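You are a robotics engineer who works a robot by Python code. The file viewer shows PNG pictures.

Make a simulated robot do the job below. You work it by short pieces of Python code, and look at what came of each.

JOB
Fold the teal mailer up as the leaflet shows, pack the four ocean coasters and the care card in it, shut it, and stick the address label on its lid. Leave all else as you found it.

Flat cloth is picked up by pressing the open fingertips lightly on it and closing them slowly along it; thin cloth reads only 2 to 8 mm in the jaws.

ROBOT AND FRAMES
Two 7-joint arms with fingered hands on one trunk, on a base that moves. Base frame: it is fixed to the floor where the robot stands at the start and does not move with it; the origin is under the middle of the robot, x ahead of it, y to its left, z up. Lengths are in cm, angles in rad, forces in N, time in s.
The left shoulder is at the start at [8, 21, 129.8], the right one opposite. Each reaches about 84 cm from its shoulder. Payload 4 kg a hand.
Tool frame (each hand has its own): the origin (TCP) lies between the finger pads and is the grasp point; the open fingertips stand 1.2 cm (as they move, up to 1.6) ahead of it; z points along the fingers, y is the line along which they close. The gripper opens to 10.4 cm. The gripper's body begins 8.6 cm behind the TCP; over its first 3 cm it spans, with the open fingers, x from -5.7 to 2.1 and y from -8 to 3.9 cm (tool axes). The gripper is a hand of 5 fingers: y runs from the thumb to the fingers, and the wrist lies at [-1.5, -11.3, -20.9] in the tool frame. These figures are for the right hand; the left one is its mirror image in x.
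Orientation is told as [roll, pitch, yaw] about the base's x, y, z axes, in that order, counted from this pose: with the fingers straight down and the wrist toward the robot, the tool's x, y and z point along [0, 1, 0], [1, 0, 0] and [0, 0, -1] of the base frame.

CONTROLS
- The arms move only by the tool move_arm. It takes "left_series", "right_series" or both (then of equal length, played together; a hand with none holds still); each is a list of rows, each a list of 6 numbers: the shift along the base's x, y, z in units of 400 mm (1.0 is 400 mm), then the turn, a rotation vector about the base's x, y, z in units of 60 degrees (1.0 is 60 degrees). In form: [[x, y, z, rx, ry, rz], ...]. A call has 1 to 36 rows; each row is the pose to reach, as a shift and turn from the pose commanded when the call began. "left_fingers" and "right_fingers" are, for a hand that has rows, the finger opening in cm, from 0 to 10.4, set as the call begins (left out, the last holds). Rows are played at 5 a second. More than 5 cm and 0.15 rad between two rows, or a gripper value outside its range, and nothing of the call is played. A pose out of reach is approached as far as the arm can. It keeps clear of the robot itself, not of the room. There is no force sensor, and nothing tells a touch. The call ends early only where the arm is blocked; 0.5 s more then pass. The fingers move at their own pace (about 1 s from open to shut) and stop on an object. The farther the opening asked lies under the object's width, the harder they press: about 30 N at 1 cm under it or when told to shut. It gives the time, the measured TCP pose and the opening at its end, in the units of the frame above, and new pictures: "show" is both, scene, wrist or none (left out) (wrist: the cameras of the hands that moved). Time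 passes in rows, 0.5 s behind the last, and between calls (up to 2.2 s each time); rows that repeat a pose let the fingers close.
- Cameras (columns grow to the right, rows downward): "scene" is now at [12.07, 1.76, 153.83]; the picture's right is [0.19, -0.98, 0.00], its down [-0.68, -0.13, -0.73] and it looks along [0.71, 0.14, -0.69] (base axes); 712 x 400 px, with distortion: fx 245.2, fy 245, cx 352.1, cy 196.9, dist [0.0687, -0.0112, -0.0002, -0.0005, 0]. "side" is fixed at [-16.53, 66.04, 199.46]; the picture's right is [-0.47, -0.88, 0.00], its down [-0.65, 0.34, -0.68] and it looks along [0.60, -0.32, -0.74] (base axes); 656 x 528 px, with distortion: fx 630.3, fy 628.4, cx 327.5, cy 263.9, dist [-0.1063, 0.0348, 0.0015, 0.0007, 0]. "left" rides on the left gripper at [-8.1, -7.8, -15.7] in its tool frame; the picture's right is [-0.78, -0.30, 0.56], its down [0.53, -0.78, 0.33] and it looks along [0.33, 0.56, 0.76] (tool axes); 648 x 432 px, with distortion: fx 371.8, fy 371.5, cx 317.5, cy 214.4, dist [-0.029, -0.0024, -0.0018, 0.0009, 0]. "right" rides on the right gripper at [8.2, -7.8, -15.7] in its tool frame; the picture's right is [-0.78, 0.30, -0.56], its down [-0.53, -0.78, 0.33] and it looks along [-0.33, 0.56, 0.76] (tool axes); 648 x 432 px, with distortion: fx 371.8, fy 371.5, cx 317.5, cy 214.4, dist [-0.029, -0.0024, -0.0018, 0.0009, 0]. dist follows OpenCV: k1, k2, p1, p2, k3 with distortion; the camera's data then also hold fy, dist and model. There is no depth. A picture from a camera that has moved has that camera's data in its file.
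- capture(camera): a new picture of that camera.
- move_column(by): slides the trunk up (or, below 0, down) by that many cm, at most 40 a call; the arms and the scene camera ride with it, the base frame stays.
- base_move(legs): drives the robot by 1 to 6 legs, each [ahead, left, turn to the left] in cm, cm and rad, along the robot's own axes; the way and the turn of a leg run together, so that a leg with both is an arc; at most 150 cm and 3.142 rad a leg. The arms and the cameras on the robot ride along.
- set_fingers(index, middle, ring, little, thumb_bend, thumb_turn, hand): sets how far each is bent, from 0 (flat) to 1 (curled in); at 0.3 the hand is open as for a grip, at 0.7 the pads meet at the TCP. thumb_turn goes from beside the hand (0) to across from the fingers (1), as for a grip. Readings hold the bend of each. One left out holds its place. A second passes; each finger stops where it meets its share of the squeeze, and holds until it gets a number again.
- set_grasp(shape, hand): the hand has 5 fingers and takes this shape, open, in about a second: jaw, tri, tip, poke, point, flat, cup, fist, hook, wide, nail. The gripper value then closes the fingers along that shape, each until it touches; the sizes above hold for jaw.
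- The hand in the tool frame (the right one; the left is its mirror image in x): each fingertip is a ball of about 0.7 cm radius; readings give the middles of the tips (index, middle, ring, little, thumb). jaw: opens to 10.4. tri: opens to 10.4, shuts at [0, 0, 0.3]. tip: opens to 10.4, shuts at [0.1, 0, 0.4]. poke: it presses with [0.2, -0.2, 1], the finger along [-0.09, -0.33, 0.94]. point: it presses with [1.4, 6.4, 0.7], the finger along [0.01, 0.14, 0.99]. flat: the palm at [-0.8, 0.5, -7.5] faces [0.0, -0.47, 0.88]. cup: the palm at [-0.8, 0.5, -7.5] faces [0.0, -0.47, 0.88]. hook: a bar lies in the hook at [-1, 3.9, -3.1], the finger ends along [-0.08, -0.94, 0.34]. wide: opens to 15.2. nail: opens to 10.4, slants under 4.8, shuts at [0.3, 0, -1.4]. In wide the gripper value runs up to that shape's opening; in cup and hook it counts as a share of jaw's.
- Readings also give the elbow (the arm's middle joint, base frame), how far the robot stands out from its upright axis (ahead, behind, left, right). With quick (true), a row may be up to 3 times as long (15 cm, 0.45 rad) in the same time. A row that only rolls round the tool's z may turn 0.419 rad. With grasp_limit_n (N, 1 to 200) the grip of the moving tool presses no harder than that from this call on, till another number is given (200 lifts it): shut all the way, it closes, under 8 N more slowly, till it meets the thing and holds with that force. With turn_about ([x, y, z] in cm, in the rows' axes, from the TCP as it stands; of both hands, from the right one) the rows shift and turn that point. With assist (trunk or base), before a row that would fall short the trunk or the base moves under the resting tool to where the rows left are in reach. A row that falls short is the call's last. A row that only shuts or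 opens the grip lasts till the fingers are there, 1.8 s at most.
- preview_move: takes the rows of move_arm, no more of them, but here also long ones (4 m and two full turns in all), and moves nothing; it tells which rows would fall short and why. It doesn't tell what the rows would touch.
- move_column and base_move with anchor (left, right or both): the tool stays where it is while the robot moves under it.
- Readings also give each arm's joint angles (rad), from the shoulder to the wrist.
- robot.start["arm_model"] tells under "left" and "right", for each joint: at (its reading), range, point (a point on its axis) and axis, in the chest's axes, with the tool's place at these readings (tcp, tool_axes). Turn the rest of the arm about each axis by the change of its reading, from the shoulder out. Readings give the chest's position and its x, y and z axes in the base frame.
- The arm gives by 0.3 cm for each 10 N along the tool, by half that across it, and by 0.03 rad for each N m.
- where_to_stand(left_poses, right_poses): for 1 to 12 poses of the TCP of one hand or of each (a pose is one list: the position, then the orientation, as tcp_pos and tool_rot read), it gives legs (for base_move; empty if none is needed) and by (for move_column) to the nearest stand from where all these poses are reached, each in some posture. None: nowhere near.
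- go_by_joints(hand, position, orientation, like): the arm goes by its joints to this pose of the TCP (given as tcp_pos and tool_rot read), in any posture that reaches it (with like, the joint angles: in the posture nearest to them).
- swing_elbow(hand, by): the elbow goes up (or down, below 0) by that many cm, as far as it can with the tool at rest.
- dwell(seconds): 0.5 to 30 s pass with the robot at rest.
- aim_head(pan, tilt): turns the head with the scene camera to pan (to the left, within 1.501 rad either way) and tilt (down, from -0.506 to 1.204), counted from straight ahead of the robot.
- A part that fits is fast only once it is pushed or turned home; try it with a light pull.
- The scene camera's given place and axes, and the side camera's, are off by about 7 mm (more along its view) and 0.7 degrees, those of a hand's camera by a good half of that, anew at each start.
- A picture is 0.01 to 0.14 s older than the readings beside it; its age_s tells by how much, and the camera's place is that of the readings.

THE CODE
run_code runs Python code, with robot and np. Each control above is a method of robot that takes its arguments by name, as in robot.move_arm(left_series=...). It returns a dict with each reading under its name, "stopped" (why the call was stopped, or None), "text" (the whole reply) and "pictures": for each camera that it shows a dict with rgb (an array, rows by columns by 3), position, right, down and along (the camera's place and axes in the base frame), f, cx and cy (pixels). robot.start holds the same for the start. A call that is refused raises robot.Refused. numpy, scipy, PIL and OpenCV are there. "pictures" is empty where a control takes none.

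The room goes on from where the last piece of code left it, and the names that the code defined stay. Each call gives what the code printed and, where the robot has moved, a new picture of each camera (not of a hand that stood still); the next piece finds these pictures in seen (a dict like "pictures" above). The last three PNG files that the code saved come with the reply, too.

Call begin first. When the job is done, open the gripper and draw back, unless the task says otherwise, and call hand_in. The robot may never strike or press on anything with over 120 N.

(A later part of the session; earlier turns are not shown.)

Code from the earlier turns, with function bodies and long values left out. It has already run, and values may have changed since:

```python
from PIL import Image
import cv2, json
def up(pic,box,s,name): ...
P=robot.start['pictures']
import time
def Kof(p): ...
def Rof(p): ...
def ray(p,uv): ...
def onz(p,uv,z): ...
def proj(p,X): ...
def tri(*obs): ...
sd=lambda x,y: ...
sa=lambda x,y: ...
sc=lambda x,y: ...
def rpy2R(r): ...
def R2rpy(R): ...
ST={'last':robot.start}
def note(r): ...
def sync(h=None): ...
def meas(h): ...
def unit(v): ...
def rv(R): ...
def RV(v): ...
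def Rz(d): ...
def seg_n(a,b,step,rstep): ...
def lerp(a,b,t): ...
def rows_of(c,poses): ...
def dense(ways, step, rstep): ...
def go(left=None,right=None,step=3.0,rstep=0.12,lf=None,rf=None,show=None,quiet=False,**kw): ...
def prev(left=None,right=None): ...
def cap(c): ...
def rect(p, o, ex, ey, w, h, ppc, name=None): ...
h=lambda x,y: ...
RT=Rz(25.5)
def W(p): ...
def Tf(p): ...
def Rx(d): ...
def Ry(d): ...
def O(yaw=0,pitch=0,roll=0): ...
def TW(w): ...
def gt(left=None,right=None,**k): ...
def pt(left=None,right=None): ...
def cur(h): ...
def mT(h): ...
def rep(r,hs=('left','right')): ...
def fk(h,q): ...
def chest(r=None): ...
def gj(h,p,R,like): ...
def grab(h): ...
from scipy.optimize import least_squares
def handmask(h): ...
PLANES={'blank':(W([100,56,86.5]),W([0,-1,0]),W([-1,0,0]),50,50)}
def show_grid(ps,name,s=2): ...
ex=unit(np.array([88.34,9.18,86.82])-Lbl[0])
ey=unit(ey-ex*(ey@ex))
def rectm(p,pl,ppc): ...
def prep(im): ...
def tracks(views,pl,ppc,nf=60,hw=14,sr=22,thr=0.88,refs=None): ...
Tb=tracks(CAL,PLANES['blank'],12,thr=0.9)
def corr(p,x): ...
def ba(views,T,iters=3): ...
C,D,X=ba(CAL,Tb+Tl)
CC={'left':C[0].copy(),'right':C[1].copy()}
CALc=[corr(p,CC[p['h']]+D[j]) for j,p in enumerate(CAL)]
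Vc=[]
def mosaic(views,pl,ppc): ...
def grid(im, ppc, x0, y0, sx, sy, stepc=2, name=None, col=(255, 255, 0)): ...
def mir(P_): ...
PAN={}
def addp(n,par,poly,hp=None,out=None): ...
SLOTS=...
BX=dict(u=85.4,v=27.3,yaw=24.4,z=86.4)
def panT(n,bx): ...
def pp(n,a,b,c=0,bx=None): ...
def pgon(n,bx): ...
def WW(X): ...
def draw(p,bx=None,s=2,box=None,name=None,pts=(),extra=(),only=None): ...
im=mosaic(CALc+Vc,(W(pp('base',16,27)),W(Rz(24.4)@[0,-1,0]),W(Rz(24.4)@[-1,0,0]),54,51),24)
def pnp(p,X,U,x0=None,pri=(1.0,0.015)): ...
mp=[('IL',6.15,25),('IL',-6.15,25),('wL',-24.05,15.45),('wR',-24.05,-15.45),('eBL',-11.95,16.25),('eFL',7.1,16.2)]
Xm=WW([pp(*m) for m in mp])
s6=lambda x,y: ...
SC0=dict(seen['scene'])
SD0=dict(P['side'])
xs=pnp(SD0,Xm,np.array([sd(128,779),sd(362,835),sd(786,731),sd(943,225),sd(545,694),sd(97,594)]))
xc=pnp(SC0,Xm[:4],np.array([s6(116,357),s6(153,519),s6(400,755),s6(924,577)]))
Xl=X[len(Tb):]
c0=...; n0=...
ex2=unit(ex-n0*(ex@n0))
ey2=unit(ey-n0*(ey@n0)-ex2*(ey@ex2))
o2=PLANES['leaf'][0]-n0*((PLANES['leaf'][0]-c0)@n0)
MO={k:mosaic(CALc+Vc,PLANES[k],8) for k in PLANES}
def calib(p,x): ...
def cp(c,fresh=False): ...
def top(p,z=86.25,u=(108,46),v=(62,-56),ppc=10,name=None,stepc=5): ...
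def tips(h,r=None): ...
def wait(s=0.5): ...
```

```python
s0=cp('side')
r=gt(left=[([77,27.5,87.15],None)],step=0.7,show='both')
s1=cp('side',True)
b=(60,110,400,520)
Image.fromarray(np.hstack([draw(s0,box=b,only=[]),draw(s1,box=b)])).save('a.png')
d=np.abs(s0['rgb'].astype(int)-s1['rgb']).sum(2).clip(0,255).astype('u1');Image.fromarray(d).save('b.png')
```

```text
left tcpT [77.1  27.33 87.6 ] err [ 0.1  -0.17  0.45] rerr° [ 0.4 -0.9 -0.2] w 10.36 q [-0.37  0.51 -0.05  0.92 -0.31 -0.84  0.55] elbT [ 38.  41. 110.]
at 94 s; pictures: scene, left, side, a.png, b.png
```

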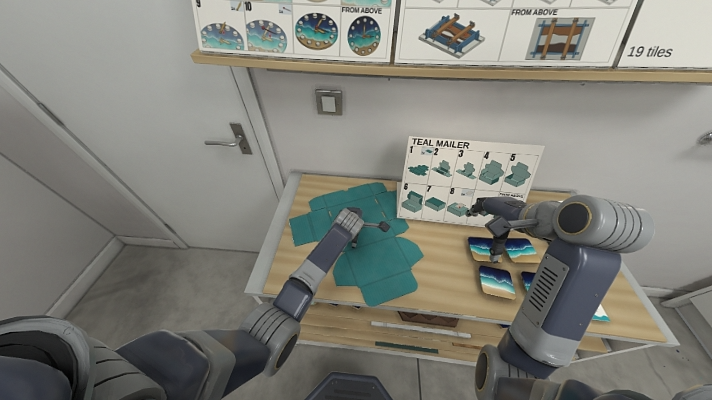

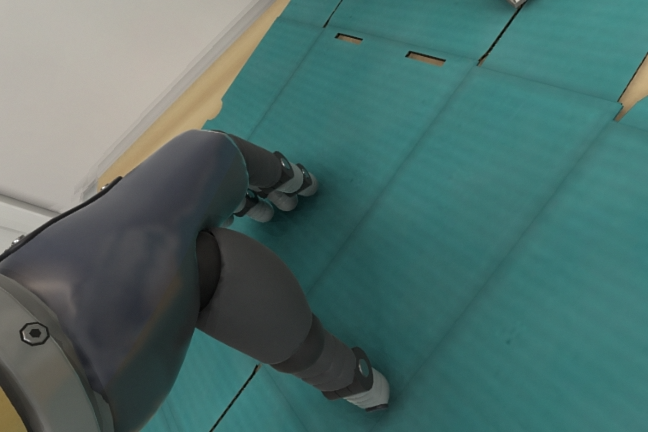

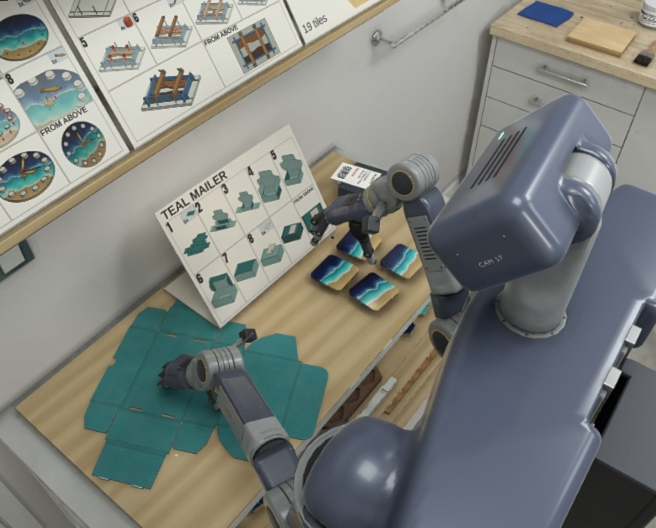

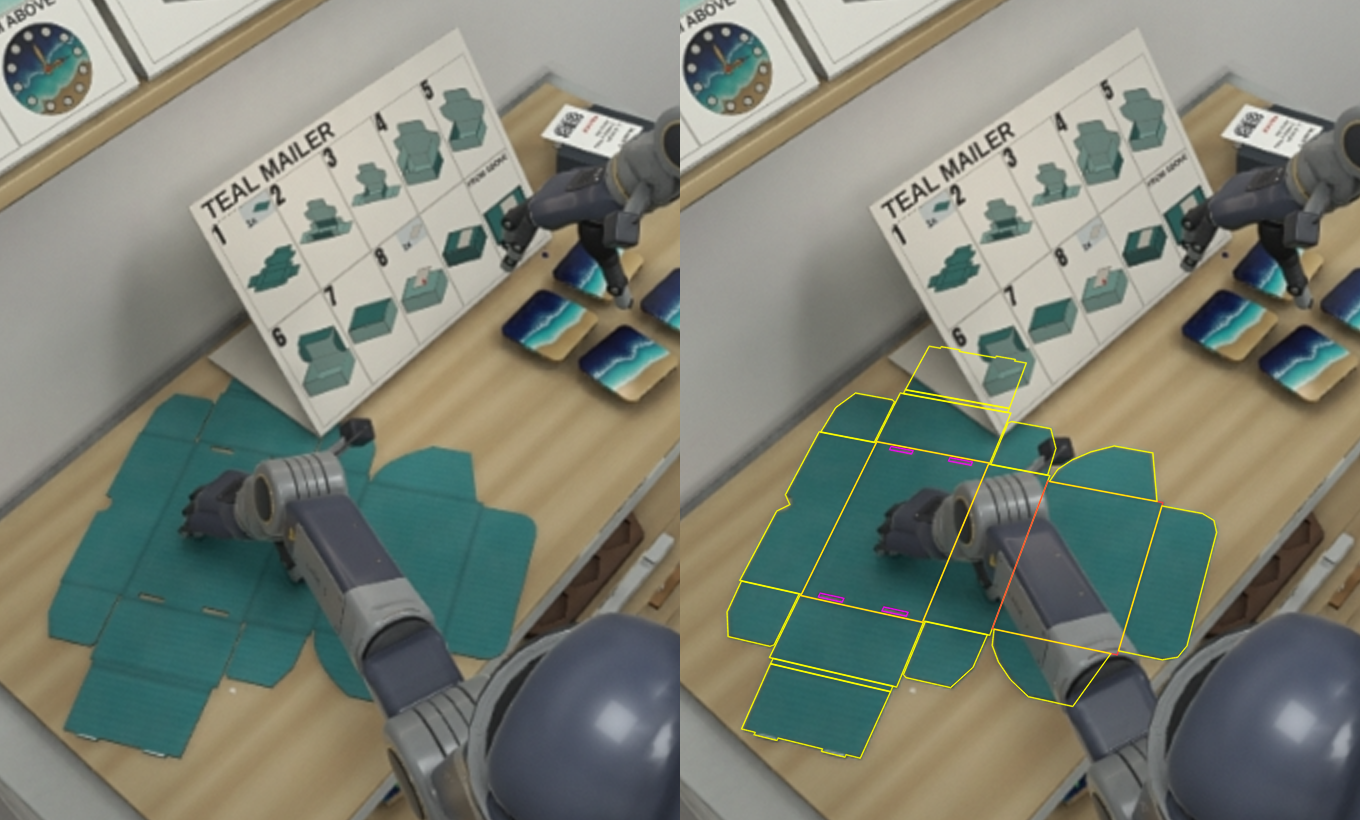

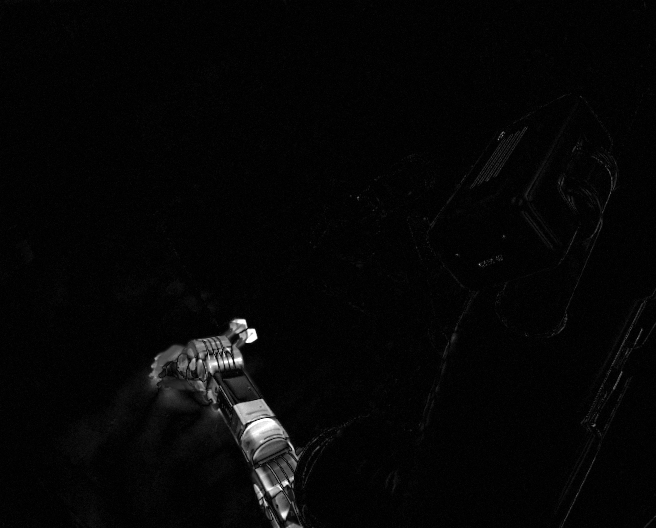

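```python
gt(left=[([74,30,100],None)])
ims=[]
for sh in ['flat','point','poke','nail','tip','hook']:
    r=note(robot.set_grasp(shape=sh,hand='left'));r=wait();print(sh,r['left_bend'],r['left_fingertips'],r['left_gripper_width'])
    ims.append(cap('left')['rgb'])
Image.fromarray(np.vstack([np.hstack(ims[i:i+2]) for i in(0,2,4)])).save('a.png')
def sf(h,i=None,m=None,r_=None,l=None,tb=None,tt=None):
    a={k:v for k,v in dict(index=i,middle=m,ring=r_,little=l,thumb_bend=tb,thumb_turn=tt).items() if v is not None}
    return note(robot.set_fingers(hand=h,**a))
FT={}
for b in [0,.1,.2,.3,.4,.5,.6,.7,.8,.9,1]:
    r=sf('left',b,b,b,b,0,0);FT[b]=np.array(r['left_fingertips']);print(b,r['left_bend'],r['left_fingertips'])
r=sf('left',.1,.1,.1,.1,0,0)
for tt in(0,.5,.97):
  for tb in(0,.3,.5,.7):
    r=sf('left',tb=tb,tt=tt);print(tb,tt,r['left_bend'][4:],r['left_fingertips'][4])
r=sf('left',.1,.1,.1,.1,0,0)
```

```text
left tcpT [ 73.9   29.88 100.14] err [-0.1  -0.12  0.14] rerr° [ 0.4 -0.2 -0.1] w 10.33 q [-0.34  0.45 -0.03  1.44 -0.22 -1.28  0.37] elbT [ 36.  42. 110.]
flat [0.02, 0.0, 0.0, 0.03, 0.32, 0.0] [[-1.11, 9.36, -1.95], [1.13, 10.56, -1.91], [3.31, 9.75, -2.42], [5.41, 7.31, -3.34], [-3.94, 5.7, -4.58]] 0.01
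point [0.29, 1.0, 1.0, 1.0, 0.99, 0.86] [[-1.42, 5.93, 0.29], [1.0, -0.69, -5.8], [2.55, -0.96, -6.3], [3.66, -0.98, -6.68], [-1.79, 3.09, -2.66]] 0.01
poke [0.7, 0.93, 0.95, 0.96, 1.0, 1.0] [[-0.15, 0.14, 0.25], [0.92, -0.4, -4.78], [2.52, -0.7, -5.49], [3.7, -0.77, -6.23], [-0.59, -0.26, -4.09]] 0.01
nail [0.31, 0.93, 0.95, 0.96, 0.35, 0.97] [[-0.02, 5.67, 0.33], [0.92, -0.4, -4.78], [2.54, -0.7, -5.58], [3.7, -0.77, -6.23], [0.03, -5.9, 0.06]] 9.58
tip [0.31, 0.93, 0.95, 0.96, 0.35, 0.97] [[-0.02, 5.67, 0.33], [0.92, -0.4, -4.78], [2.54, -0.7, -5.58], [3.7, -0.77, -6.23], [0.03, -5.9, 0.06]] 9.58
hook [0.6, 0.53, 0.58, 0.67, 0.34, 0.13] [[-0.86, 3.22, -1.77], [1.02, 3.67, -1.1], [2.78, 3.1, -1.62], [4.61, 2.18, -3.04], [-4.91, 4.86, -4.25]] 3.99
0 [0.31, 0.24, 0.28, 0.44, 0.14, 0.01] [[-0.87, 6.34, -1.15], [1.05, 7.06, -0.7], [2.92, 6.42, -1.18], [5.08, 4.51, -2.62], [-10.76, -4.18, -8.7]]
0.1 [0.23, 0.12, 0.16, 0.29, 0.0, 0.0] [[-0.77, 7.24, -0.79], [1.03, 8.89, -0.69], [2.99, 7.85, -1.01], [5.03, 5.81, -2.24], [-10.65, -4.63, -9.06]]
0.2 [0.2, 0.2, 0.2, 0.21, 0.0, 0.0] [[-0.73, 7.26, -0.38], [1.04, 7.66, 0.0], [2.93, 7.4, -0.38], [4.91, 6.28, -2.31], [-10.65, -4.63, -9.06]]
0.3 [0.31, 0.3, 0.3, 0.3, 0.0, 0.0] [[-0.57, 5.83, 0.27], [1.06, 5.91, 0.37], [2.69, 6.0, 0.04], [4.72, 5.64, -1.76], [-10.65, -4.63, -9.06]]
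0.4 [0.39, 0.4, 0.4, 0.4, 0.0, 0.0] [[-0.62, 4.81, 0.39], [1.11, 4.59, 0.41], [2.63, 4.65, 0.05], [4.8, 4.6, -1.36], [-10.65, -4.63, -9.06]]
0.5 [0.49, 0.5, 0.5, 0.49, 0.0, 0.0] [[-0.61, 3.49, 0.44], [1.02, 3.33, 0.41], [2.72, 3.36, -0.06], [4.9, 3.48, -1.16], [-10.65, -4.63, -9.06]]
0.6 [0.6, 0.6, 0.6, 0.6, 0.0, 0.0] [[-0.6, 1.99, 0.41], [1.09, 2.04, 0.46], [2.68, 2.08, 0.05], [4.8, 2.07, -1.17], [-10.65, -4.63, -9.06]]
0.7 [0.7, 0.7, 0.7, 0.7, 0.0, 0.0] [[-0.57, 0.67, 0.41], [1.14, 0.72, 0.44], [2.74, 0.77, -0.09], [4.91, 0.97, -1.3], [-10.65, -4.63, -9.06]]
0.8 [0.79, 0.8, 0.8, 0.8, 0.0, 0.0] [[-0.4, -0.97, -1.16], [1.01, -0.84, -1.57], [2.46, -1.13, -1.93], [4.02, -1.05, -2.61], [-10.65, -4.63, -9.06]]
0.9 [0.88, 0.9, 0.9, 0.9, 0.0, 0.01] [[-0.46, -1.72, -3.37], [0.98, -1.37, -3.77], [2.33, -1.7, -4.36], [3.89, -1.67, -4.88], [-10.65, -4.63, -9.06]]
1 [0.97, 1.0, 1.0, 1.0, 0.0, 0.01] [[-0.47, -1.0, -5.25], [0.87, -0.79, -5.63], [2.47, -1.03, -6.32], [3.88, -1.09, -6.72], [-10.65, -4.63, -9.06]]
0 0 [0.0, 0.01] [-10.65, -4.63, -9.06]
0.3 0 [0.29, 0.01] [-10.84, -2.78, -7.92]
0.5 0 [0.4, 0.09] [-10.08, -0.47, -7.37]
0.7 0 [0.33, 0.09] [-9.49, 1.47, -6.55]
0 0.5 [0.04, 0.46] [-7.34, -7.17, -3.3]
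0.3 0.5 [0.31, 0.5] [-7.03, -5.58, -2.09]
0.5 0.5 [0.32, 0.59] [-6.83, -4.43, -1.7]
0.7 0.5 [0.76, 0.44] [-5.96, -0.87, -1.17]
0 0.97 [0.05, 0.66] [-4.68, -7.65, -1.65]
0.3 0.97 [0.27, 0.96] [-0.45, -5.91, 0.18]
0.5 0.97 [0.33, 1.0] [-0.52, -4.79, 0.27]
0.7 0.97 [0.79, 1.0] [-0.16, -1.96, 0.6]
at 135 s; pictures: scene, left, side, a.png
```

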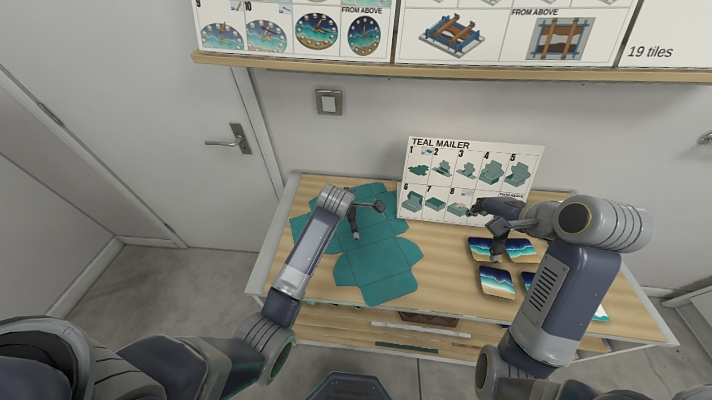

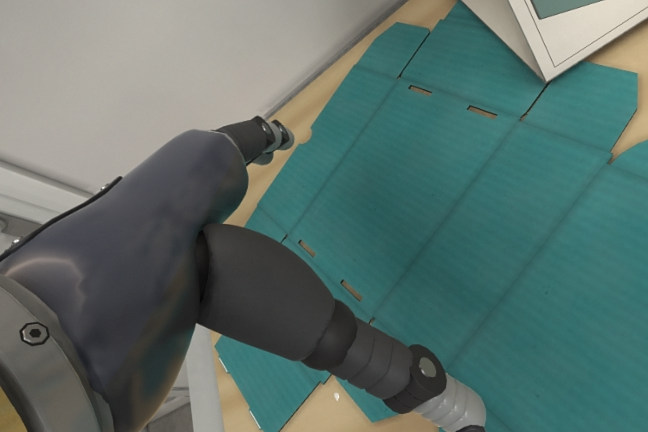

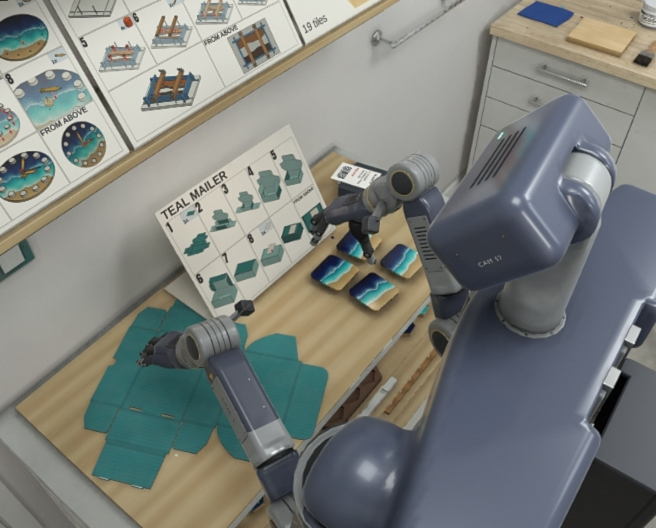

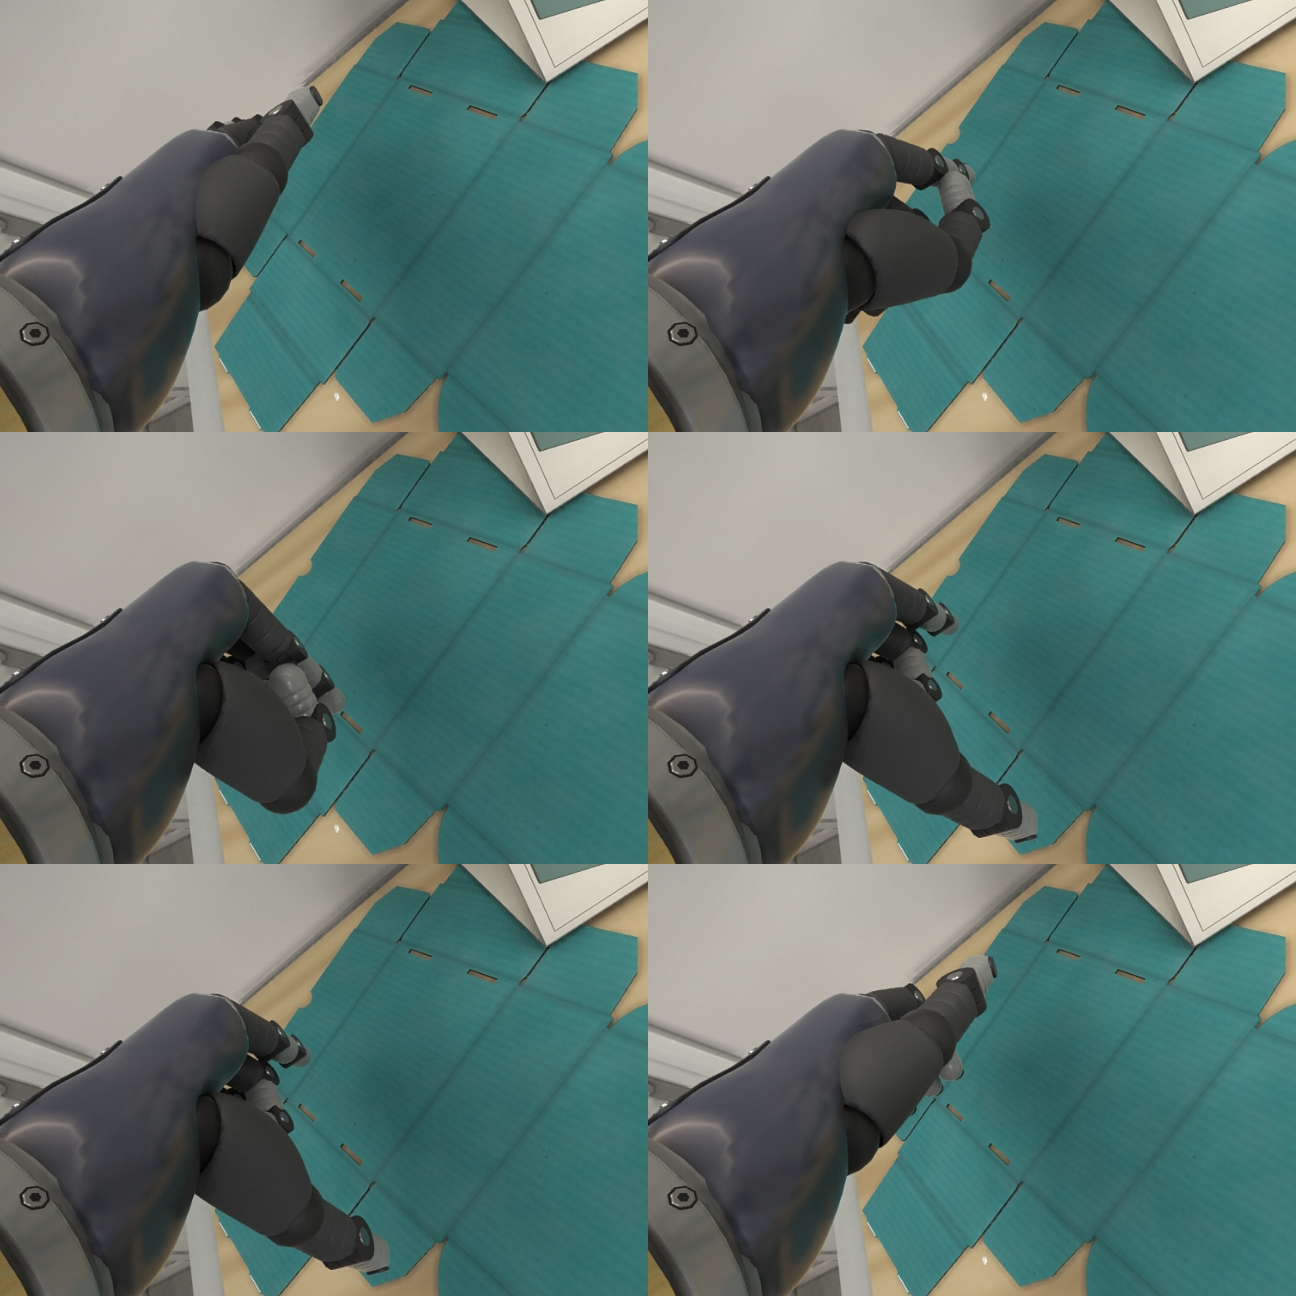

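```python
r=note(robot.set_grasp(shape='wide',hand='left'));r=wait(1.5);print(r['left_bend'],r['left_fingertips'],r['left_gripper_width'])
ft=np.array(r['left_fingertips'])
tilt=np.degrees(np.arctan2(ft[1,2]-ft[4,2],ft[1,1]-ft[4,1]));print(tilt)
Rw=O(0,-tilt)
zc=86.4+0.7-(ft@Rw.T)[:,2].min();print(zc,(ft@Rw.T))
gt(left=[([78,27,zc+2],Rw)])
for dz in [.4,0,-.3,-.6]:
    gt(left=[([78,27,zc+dz],None)],quiet=True);r=wait()
    print(dz,mT('left')[0],tips('left')[:,2],r['left_bend'])
r=gt(left=[([75,27.5,zc-.6],None)],step=0.7,show='both')
draw(cp('side',True),box=(60,250,400,520),s=3,name='a.png');
```

```text
[0.14, 0.16, 0.13, 0.0, 0.0, 1.0] [[-0.57, 8.2, -1.4], [1.02, 8.31, -1.36], [2.8, 8.29, -1.62], [4.61, 7.76, -3.83], [-0.09, -8.3, -1.51]] 15.12
0.5174071826897676
85.66501335946401 [[ 8.19 -0.57  1.47]
 [ 8.3   1.02  1.43]
 [ 8.28  2.8   1.69]
 [ 7.73  4.61  3.9 ]
 [-8.31 -0.09  1.43]]
  left tcpT [78.03 26.7  87.85] err [ 0.03 -0.3   0.18] rerr° [-0.1  0.1 -0.2] w 15.12 q [-0.37  0.56 -0.05  0.87 -0.3  -0.84  0.55] elbT [ 39.  40. 111.]
0.4 [78.04 26.88 86.32] [87.78 87.74 87.99 90.19 87.77] [0.14, 0.16, 0.13, 0.0, 0.0, 1.0]
0 [77.99 26.87 85.88] [87.34 87.3  87.55 89.75 87.33] [0.14, 0.16, 0.13, 0.0, 0.0, 1.0]
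-0.3 [78.   26.77 85.72] [87.22 87.07 87.44 89.64 87.08] [0.14, 0.16, 0.13, 0.0, 0.0, 1.0]
-0.6 [78.04 26.77 85.63] [87.16 87.01 87.39 89.59 86.95] [0.14, 0.16, 0.13, 0.0, 0.0, 1.0]
  left tcpT [75.14 27.18 85.65] err [ 0.14 -0.32  0.58] rerr° [-0.  -0.2 -0.2] w 15.16 q [-0.38  0.45 -0.05  0.95 -0.33 -0.81  0.59] elbT [ 36.  41. 110.]
at 145 s; pictures: scene, left, side, a.png
```

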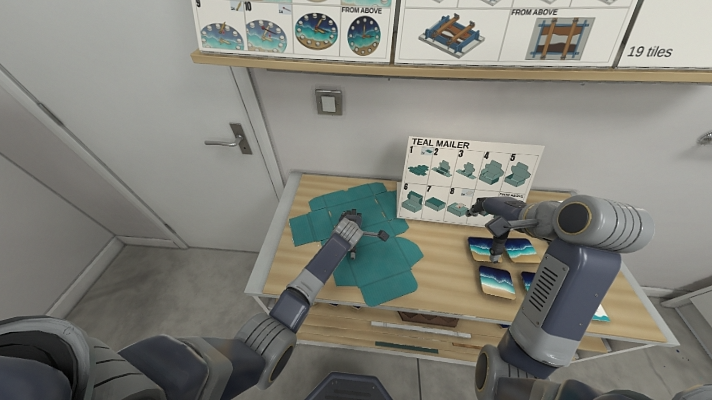

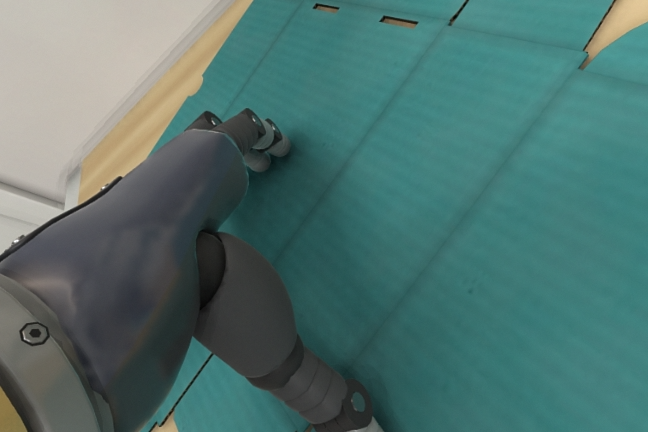

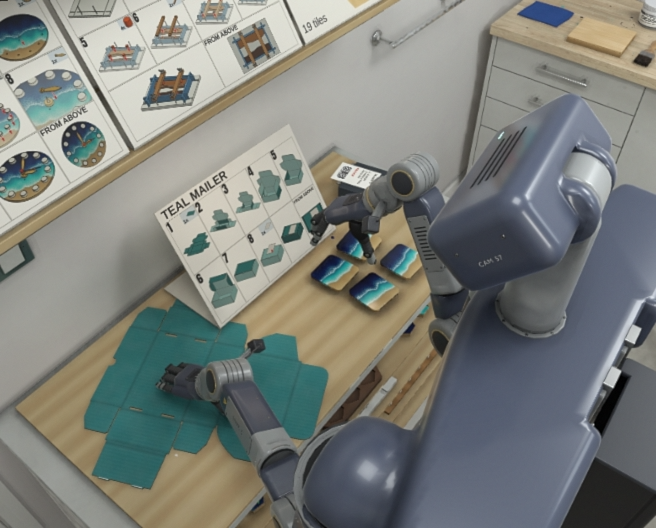

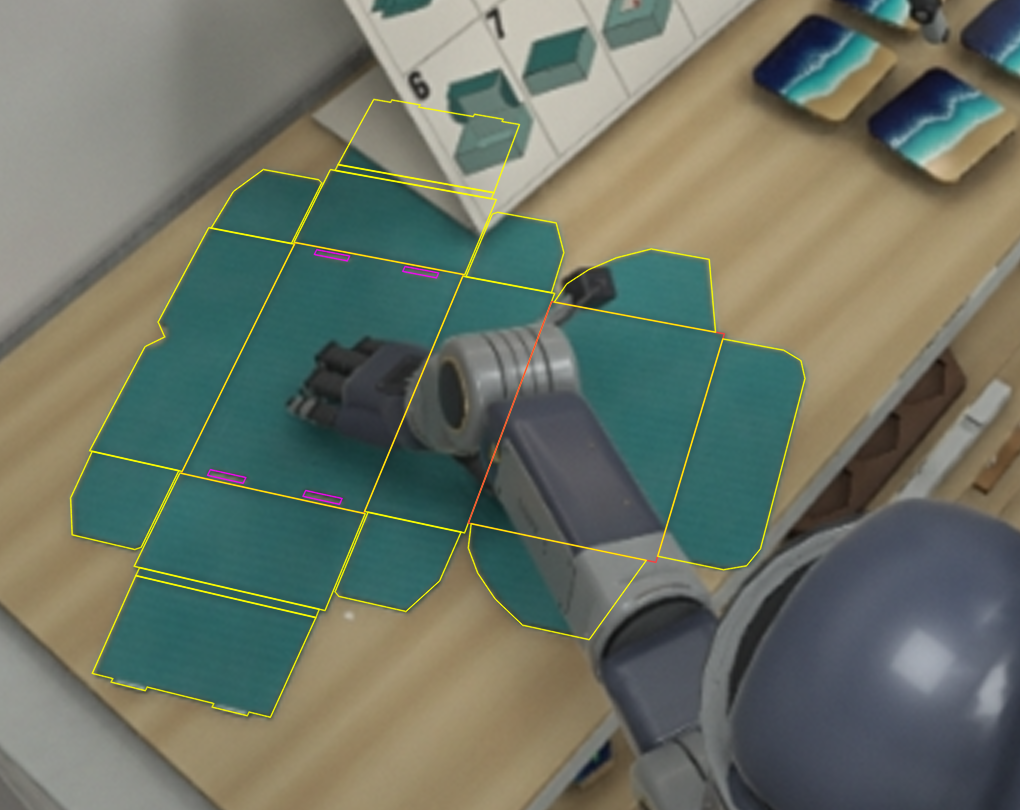

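```python
gt(left=[([75,27.5,88],None),([64,20,88],O(20,-tilt)),([64,20,86.5],None)],quiet=True)
gt(left=[([64,20,zc-.7],None)],step=0.5)
r=gt(left=[([62.8,17.2,zc-.7],O(24,-tilt))],step=0.6,show='both')
draw(cp('side',True),box=(60,250,400,520),s=3,name='a.png');
```

```text
left tcpT [63.97 19.65 85.71] err [-0.03 -0.35  0.74] rerr° [-0.2 -0.4  0. ] w 15.18 q [-0.73  0.36 -0.13  1.06 -0.61 -1.21  1.36] elbT [ 32.  40. 109.]
  left tcpT [63.   17.14 85.67] err [ 0.2  -0.06  0.7 ] rerr° [ 0.  -0.4  0.3] w 15.18 q [-0.81  0.44 -0.14  0.96 -0.61 -1.28  1.5 ] elbT [ 33.  37. 110.]
at 150 s; pictures: scene, left, side, a.png
```

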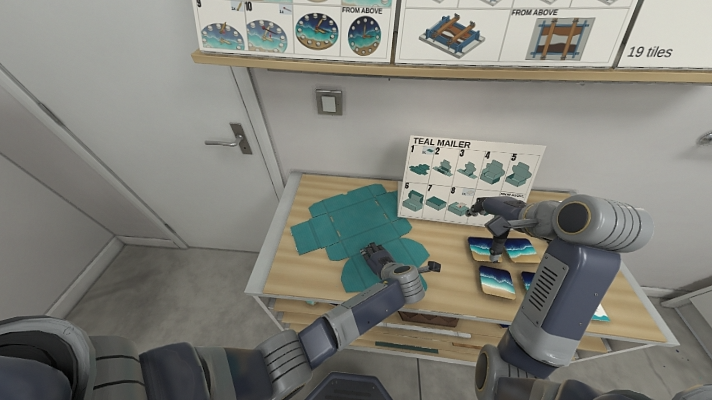

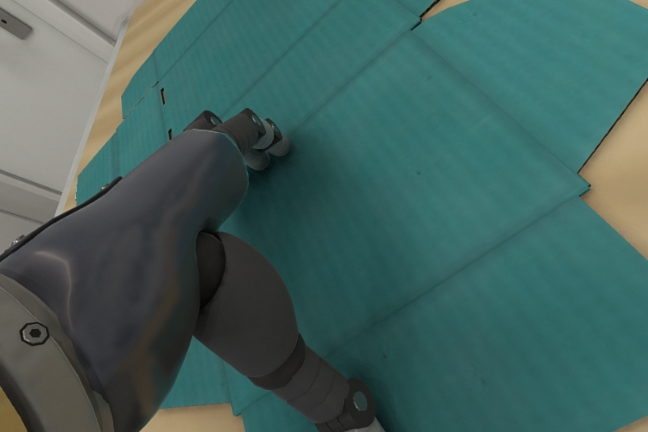

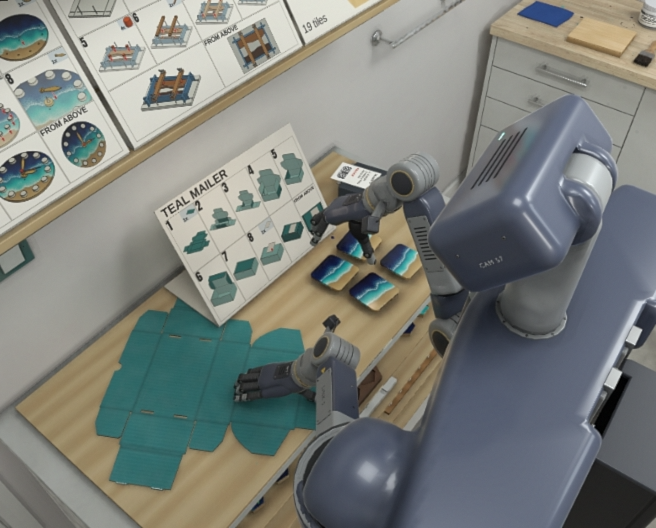

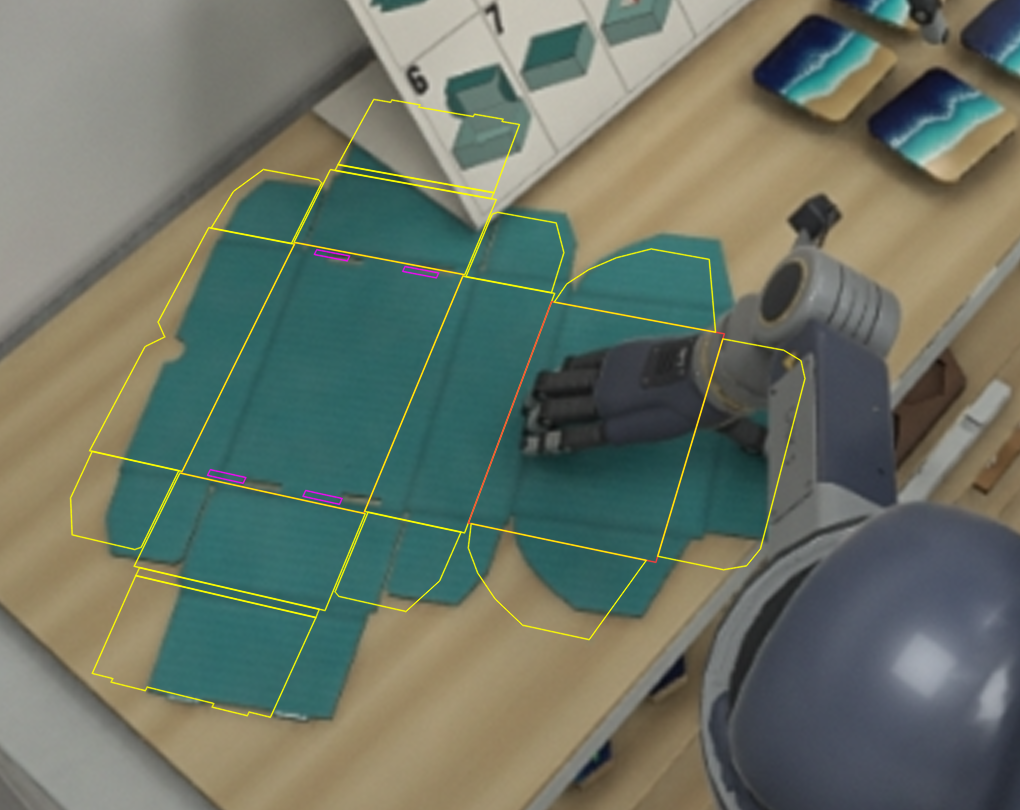

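```python
def tealscore(p):
    a=cv2.GaussianBlur(p['rgb'].astype('f4'),(0,0),0.7);r_,g,b=a[...,0],a[...,1],a[...,2]
    return (np.minimum(g,b+8)-r_)/(g+r_+20)
def edgepts(p,bx,margin=25):
    s=tealscore(p);a=p['rgb'].astype('f4')
    m=(s>0.09).astype('u1')
    roi=np.zeros_like(m)
    for n in PAN:
        X=WW(pgon(n,bx));c=(X-p['position'])@Rof(p).T
        if (c[:,2]>2).all() and ((c[:,0]**2+c[:,1]**2)<4*c[:,2]**2).all(): cv2.fillPoly(roi,[np.round(proj(p,X)).astype(np.int32)],1)
    roi=cv2.dilate(roi,np.ones((2*margin+1,)*2,'u1'))
    m=cv2.morphologyEx(m,cv2.MORPH_OPEN,np.ones((3,3),'u1'))
    cs,_=cv2.findContours(m,cv2.RETR_LIST,cv2.CHAIN_APPROX_NONE);cs=[c[:,0] for c in cs if len(c)>60]
    if not cs: return np.zeros((0,2))
    E=np.vstack(cs);H,Wd=m.shape;E=E[(E[:,0]>4)&(E[:,1]>4)&(E[:,0]<Wd-5)&(E[:,1]<H-5)];E=E[roi[E[:,1],E[:,0]]>0]
    sm=cv2.GaussianBlur(m.astype('f4'),(0,0),1.5);gx=cv2.Sobel(sm,cv2.CV_32F,1,0);gy=cv2.Sobel(sm,cv2.CV_32F,0,1)
    N=-np.c_[gx[E[:,1],E[:,0]],gy[E[:,1],E[:,0]]];N/=np.linalg.norm(N,axis=1,keepdims=True)+1e-9
    ts=np.arange(-3,3.01,.25);Q=(E[:,None,:]+ts[None,:,None]*N[:,None,:]).astype('f4')
    dd=cv2.remap(a[...,1]-a[...,0],Q[...,0],Q[...,1],cv2.INTER_LINEAR);out=cv2.remap(a,Q[:,-1:,0],Q[:,-1:,1],cv2.INTER_LINEAR)[:,0]
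    mid=(dd[:,0]+dd[:,-1])/2;t=ts[0]+.25*((dd>mid[:,None]).sum(1)-.5)
    ok=(out[:,0]>85)&(out[:,0]>out[:,2]-3)
    return (E+t[:,None]*N)[ok][::2]
def segs(bx,only=None):
    A=[];B=[]
    for n in (only or PAN):
        G=pgon(n,bx);A.append(G);B.append(np.roll(G,-1,0))
    return WW(np.vstack(A)),WW(np.vstack(B))
def nrm(p,U): return cv2.undistortPoints(np.array(U,float)[:,None],Kof(p),np.array(p['dist'],float))[:,0]*p['f']
def segdist(p,En,A,B):
    a=(A-p['position'])@Rof(p).T;b=(B-p['position'])@Rof(p).T;ok=(a[:,2]>1)&(b[:,2]>1)
    a=a[ok,:2]/a[ok,2:]*p['f'];b=b[ok,:2]/b[ok,2:]*p['f'];d=b-a
    t=(((En[:,None]-a)*d).sum(2)/((d*d).sum(1)+1e-9)).clip(0,1)
    return np.linalg.norm(En[:,None]-a-t[...,None]*d,axis=2).min(1)
def fit(keys,views=None,init=None,clicks=(),scales=(8,3,1),margin=25,edges=True,wc=6,verbose=True):
    bx=dict(BX);bx.update(init or {});views=views if views is not None else [cp('side',True),cp('scene',True)]
    Es=[edgepts(p,bx,margin) if edges else np.zeros((0,2)) for p in views];Es=[nrm(p,E) if len(E) else E for p,E in zip(views,Es)]
    x=np.array([bx.get(k,0.) for k in keys],float);x00=x.copy()
    def f(x,sc_):
        b=dict(bx);b.update(zip(keys,x));A,B=segs(b);o=[]
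        for p,E in zip(views,Es):
            if len(E): d=segdist(p,E,A,B)/sc_;o.append(d/np.sqrt(1+d*d))
        for p,uv,(n,a_,b_) in clicks: o.append(wc*(proj(p,W(pp(n,a_,b_,0,b)))[0]-uv)/max(sc_,2))
        o.append((x-x00)*0.01);return np.concatenate(o)
    for sc_ in scales: s=least_squares(f,x,args=(sc_,),diff_step=None,max_nfev=40);x=s.x
    bx.update({k:round(float(v),2) for k,v in zip(keys,x)})
    if verbose:
        A,B=segs(bx);print({k:bx[k] for k in keys},'inl',[(len(E),round(float((segdist(p,E,A,B)<1.5).mean()),2)) for p,E in zip(views,Es) if len(E)])
    return bx
SDc=corr(SD0,CC['side'])
def leafshift():
    p=cp('side',True);o,e1,e2=PLANES['leaf'][:3];G0=cv2.cvtColor(SD0['rgb'],cv2.COLOR_RGB2GRAY);G1=cv2.cvtColor(p['rgb'],cv2.COLOR_RGB2GRAY);out=[]
    for a,b in((8,7),(8,26),(22,26),(38,12),(38,26)):
        X=o+a*e1+b*e2;x,y=np.round(proj(SDc,X)[0]).astype(int);c=cv2.matchTemplate(G1[y-42:y+43,x-42:x+43],G0[y-12:y+13,x-12:x+13],cv2.TM_CCOEFF_NORMED)
        c=cv2.resize(c,None,fx=5,fy=5,interpolation=cv2.INTER_CUBIC);_,mx,_,(i,j)=cv2.minMaxLoc(c)
        if mx>.8: out.append(tuple(Tf(onz(SDc,(x+(i-2)/5-30,y+(j-2)/5-30),X[2])-onz(SDc,(x,y),X[2]))[:2].round(1).tolist()))
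        else: out.append(None)
    print('leaflet shift',out)
t0=time.time();BX=fit(['u','v','yaw'],init=dict(u=83.5,v=26.5,yaw=29));print(time.time()-t0);leafshift()
draw(cp('side',True),box=(60,250,400,520),s=3,name='a.png');
print(pp('IR',6.15,-25),pp('IR',-6.15,-25))
```

```text
{'u': 83.79, 'v': 26.34, 'yaw': 28.98} inl [(388, 0.8), (208, 0.82)]
3.734734296798706
leaflet shift [(0.4, -0.4), (0.5, -0.3), (0.3, -0.3), (0.2, -0.4), None]
[101.28   7.45  86.4 ] [90.52  1.49 86.4 ]
at 150 s; pictures: a.png
```

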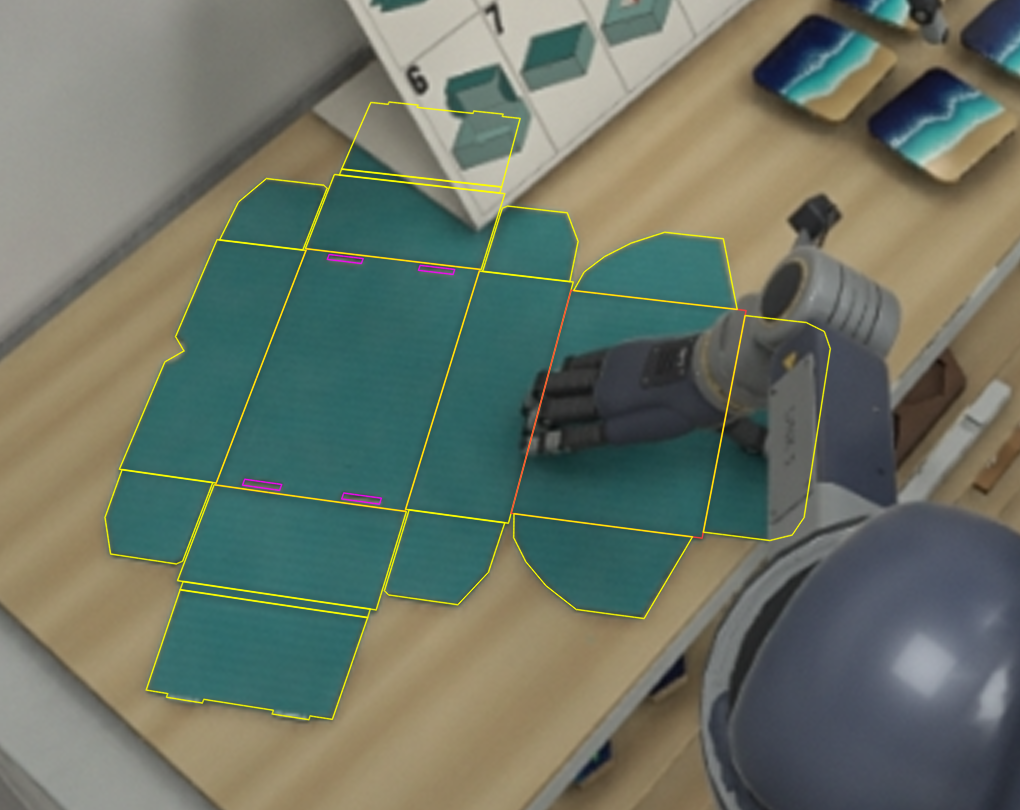

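```python
r=gt(left=[([61.6,18.2,zc-.8],O(24,-tilt))],step=0.4)
BX=fit(['u','v','yaw']);leafshift()
```

```text
left tcpT [61.92 17.64 85.8 ] err [ 0.32 -0.56  0.93] rerr° [-0.4 -0.9  0.1] w 15.12 q [-0.81  0.39 -0.14  1.03 -0.62 -1.3   1.5 ] elbT [ 32.  38. 109.]
{'u': 83.23, 'v': 26.31, 'yaw': 28.49} inl [(389, 0.8), (213, 0.82)]
leaflet shift [(-0.4, -0.3), (-0.4, -0.4), (-0.2, -0.5), (-0.1, -0.4), None]
at 151 s; pictures: scene, left, side
```

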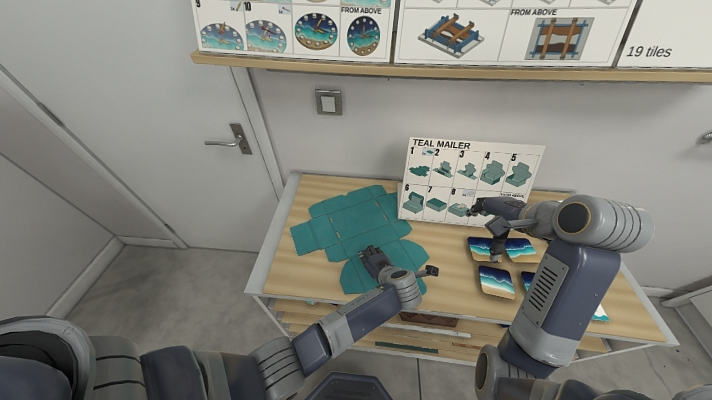

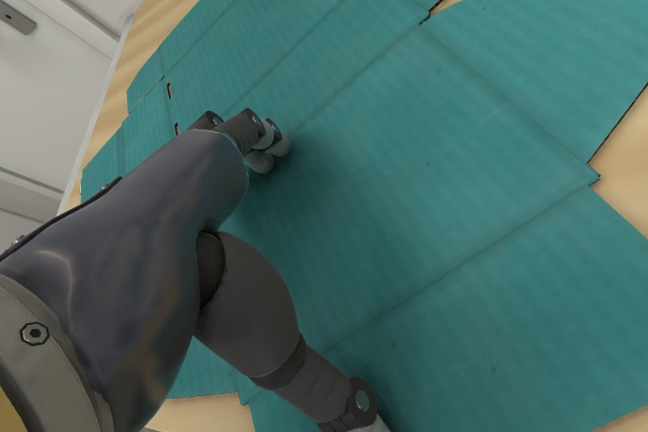

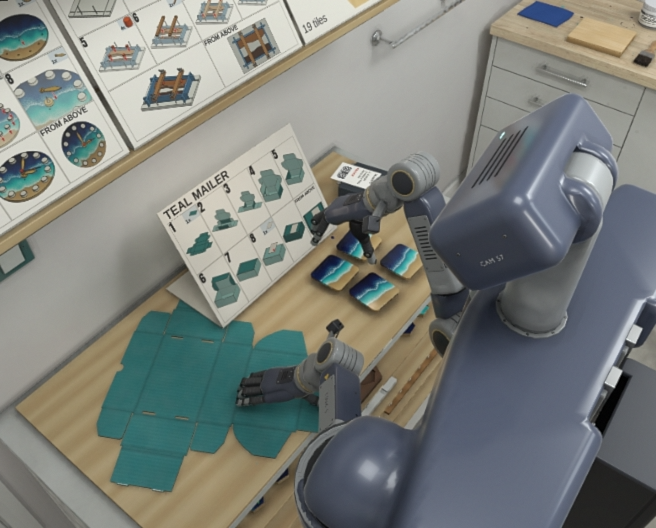

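```python
def shape(h,s,w=1.0):
    note(robot.set_grasp(shape=s,hand=h));r=wait(w);return np.array(r[h+'_fingertips'])
def at(X,R,off): return (np.array(X,float)-R@np.array(off,float),R)
gt(left=[([61.6,18.2,88],None),([63,24,88],O(0,-tilt))],quiet=True)
ftR=shape('right','point');print(ftR)
o,e1,e2=PLANES['leaf'][:3];nL=Tf(np.cross(e1,e2));nL=nL*np.sign(nL[2]);oL=Tf(o)+[-0.4,-0.35,0];print(nL)
def onleaf(v,z,d): return np.array([oL[0]+(d-nL[1]*(v-oL[1])-nL[2]*(z-oL[2]))/nL[0],v,z])
Xs=onleaf(4,87.9,0.8);print(Xs)
Rs=O(5,-15)
gt(right=[at(Xs+[-6,-3,10],Rs,ftR[0]),at(Xs+[-2,0,1],Rs,ftR[0])],quiet=True)
gt(right=[at(Xs,Rs,ftR[0])],step=0.6);wait();print(tips('right')[0]);leafshift()
```

```text
[[ 1.25  5.91  0.31]
 [-0.83 -0.75 -5.79]
 [-2.49 -0.98 -6.23]
 [-3.68 -0.92 -6.64]
 [ 1.82  3.05 -2.71]]
[-0.87  0.02  0.5 ]
[83.47  4.   87.9 ]
  right tcpT [77.62  2.06 86.9 ] err [-0.19 -0.19  0.23] rerr° [ 0.3 -0.2 -0.1] w 0.01 q [ 0.27  0.27 -0.21  1.1   0.33 -0.47 -0.34] elbT [ 32.   1. 109.]
[83.28  3.78 88.15]
leaflet shift [(-0.5, -0.4), (-0.5, -0.5), (-0.3, -0.5), (-0.1, -0.4), (-0.1, -0.5)]
at 160 s; pictures: scene, right, left, side
```

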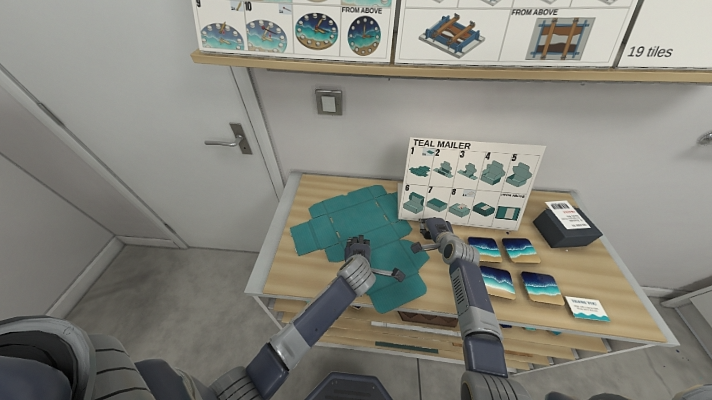

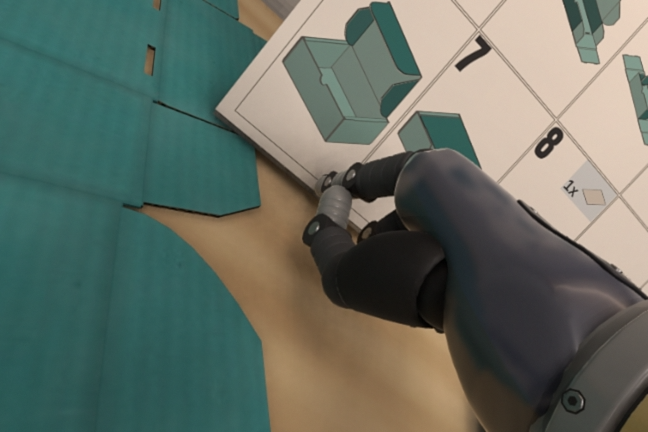

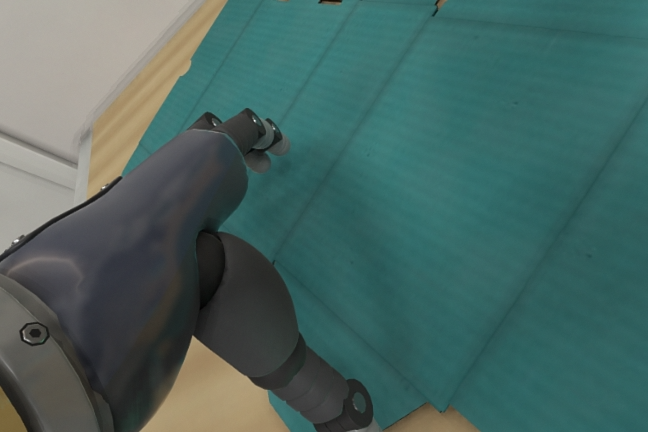

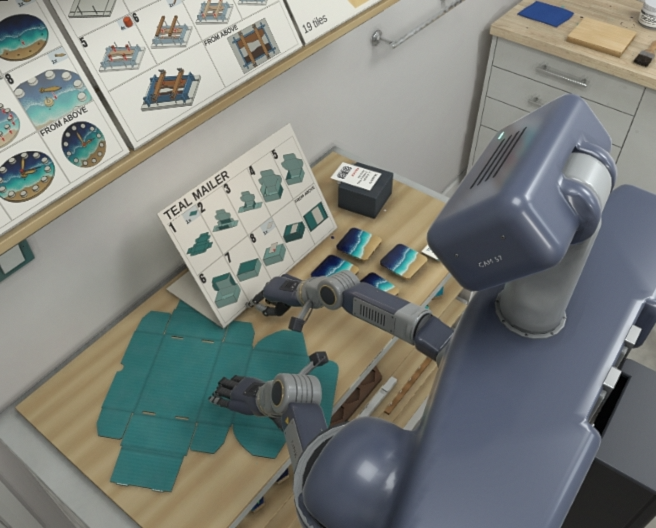

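```python
gt(left=[([67.5,22,88],O(0,-tilt)),([67.5,22,86.3],None)],quiet=True)
gt(left=[([67.5,22,zc-1.1],None)],step=0.5)
r=gt(left=[([62.5,22.5,zc-1.1],None)],step=0.5)
BX=fit(['u','v','yaw'],init=dict(u=BX['u']-3),scales=(15,6,2,1));leafshift()
```

```text
left tcpT [67.57 21.73 85.58] err [ 0.07 -0.27  1.01] rerr° [-0.1 -0.5  0.1] w 15.2 q [-0.57  0.31 -0.09  1.11 -0.46 -0.92  0.84] elbT [ 32.  42. 109.]
  left tcpT [62.68 22.17 85.58] err [ 0.18 -0.33  1.01] rerr° [-0.1 -1.  -0.1] w 15.18 q [-0.61  0.16 -0.12  1.28 -0.5  -0.97  0.92] elbT [ 28.  44. 108.]
{'u': 82.2, 'v': 26.44, 'yaw': 29.14} inl [(417, 0.76), (230, 0.82)]
leaflet shift [(-0.5, -0.3), (-0.5, -0.5), (-0.3, -0.5), (-0.1, -0.4), (-0.1, -0.5)]
at 165 s; pictures: scene, right, left, side
```

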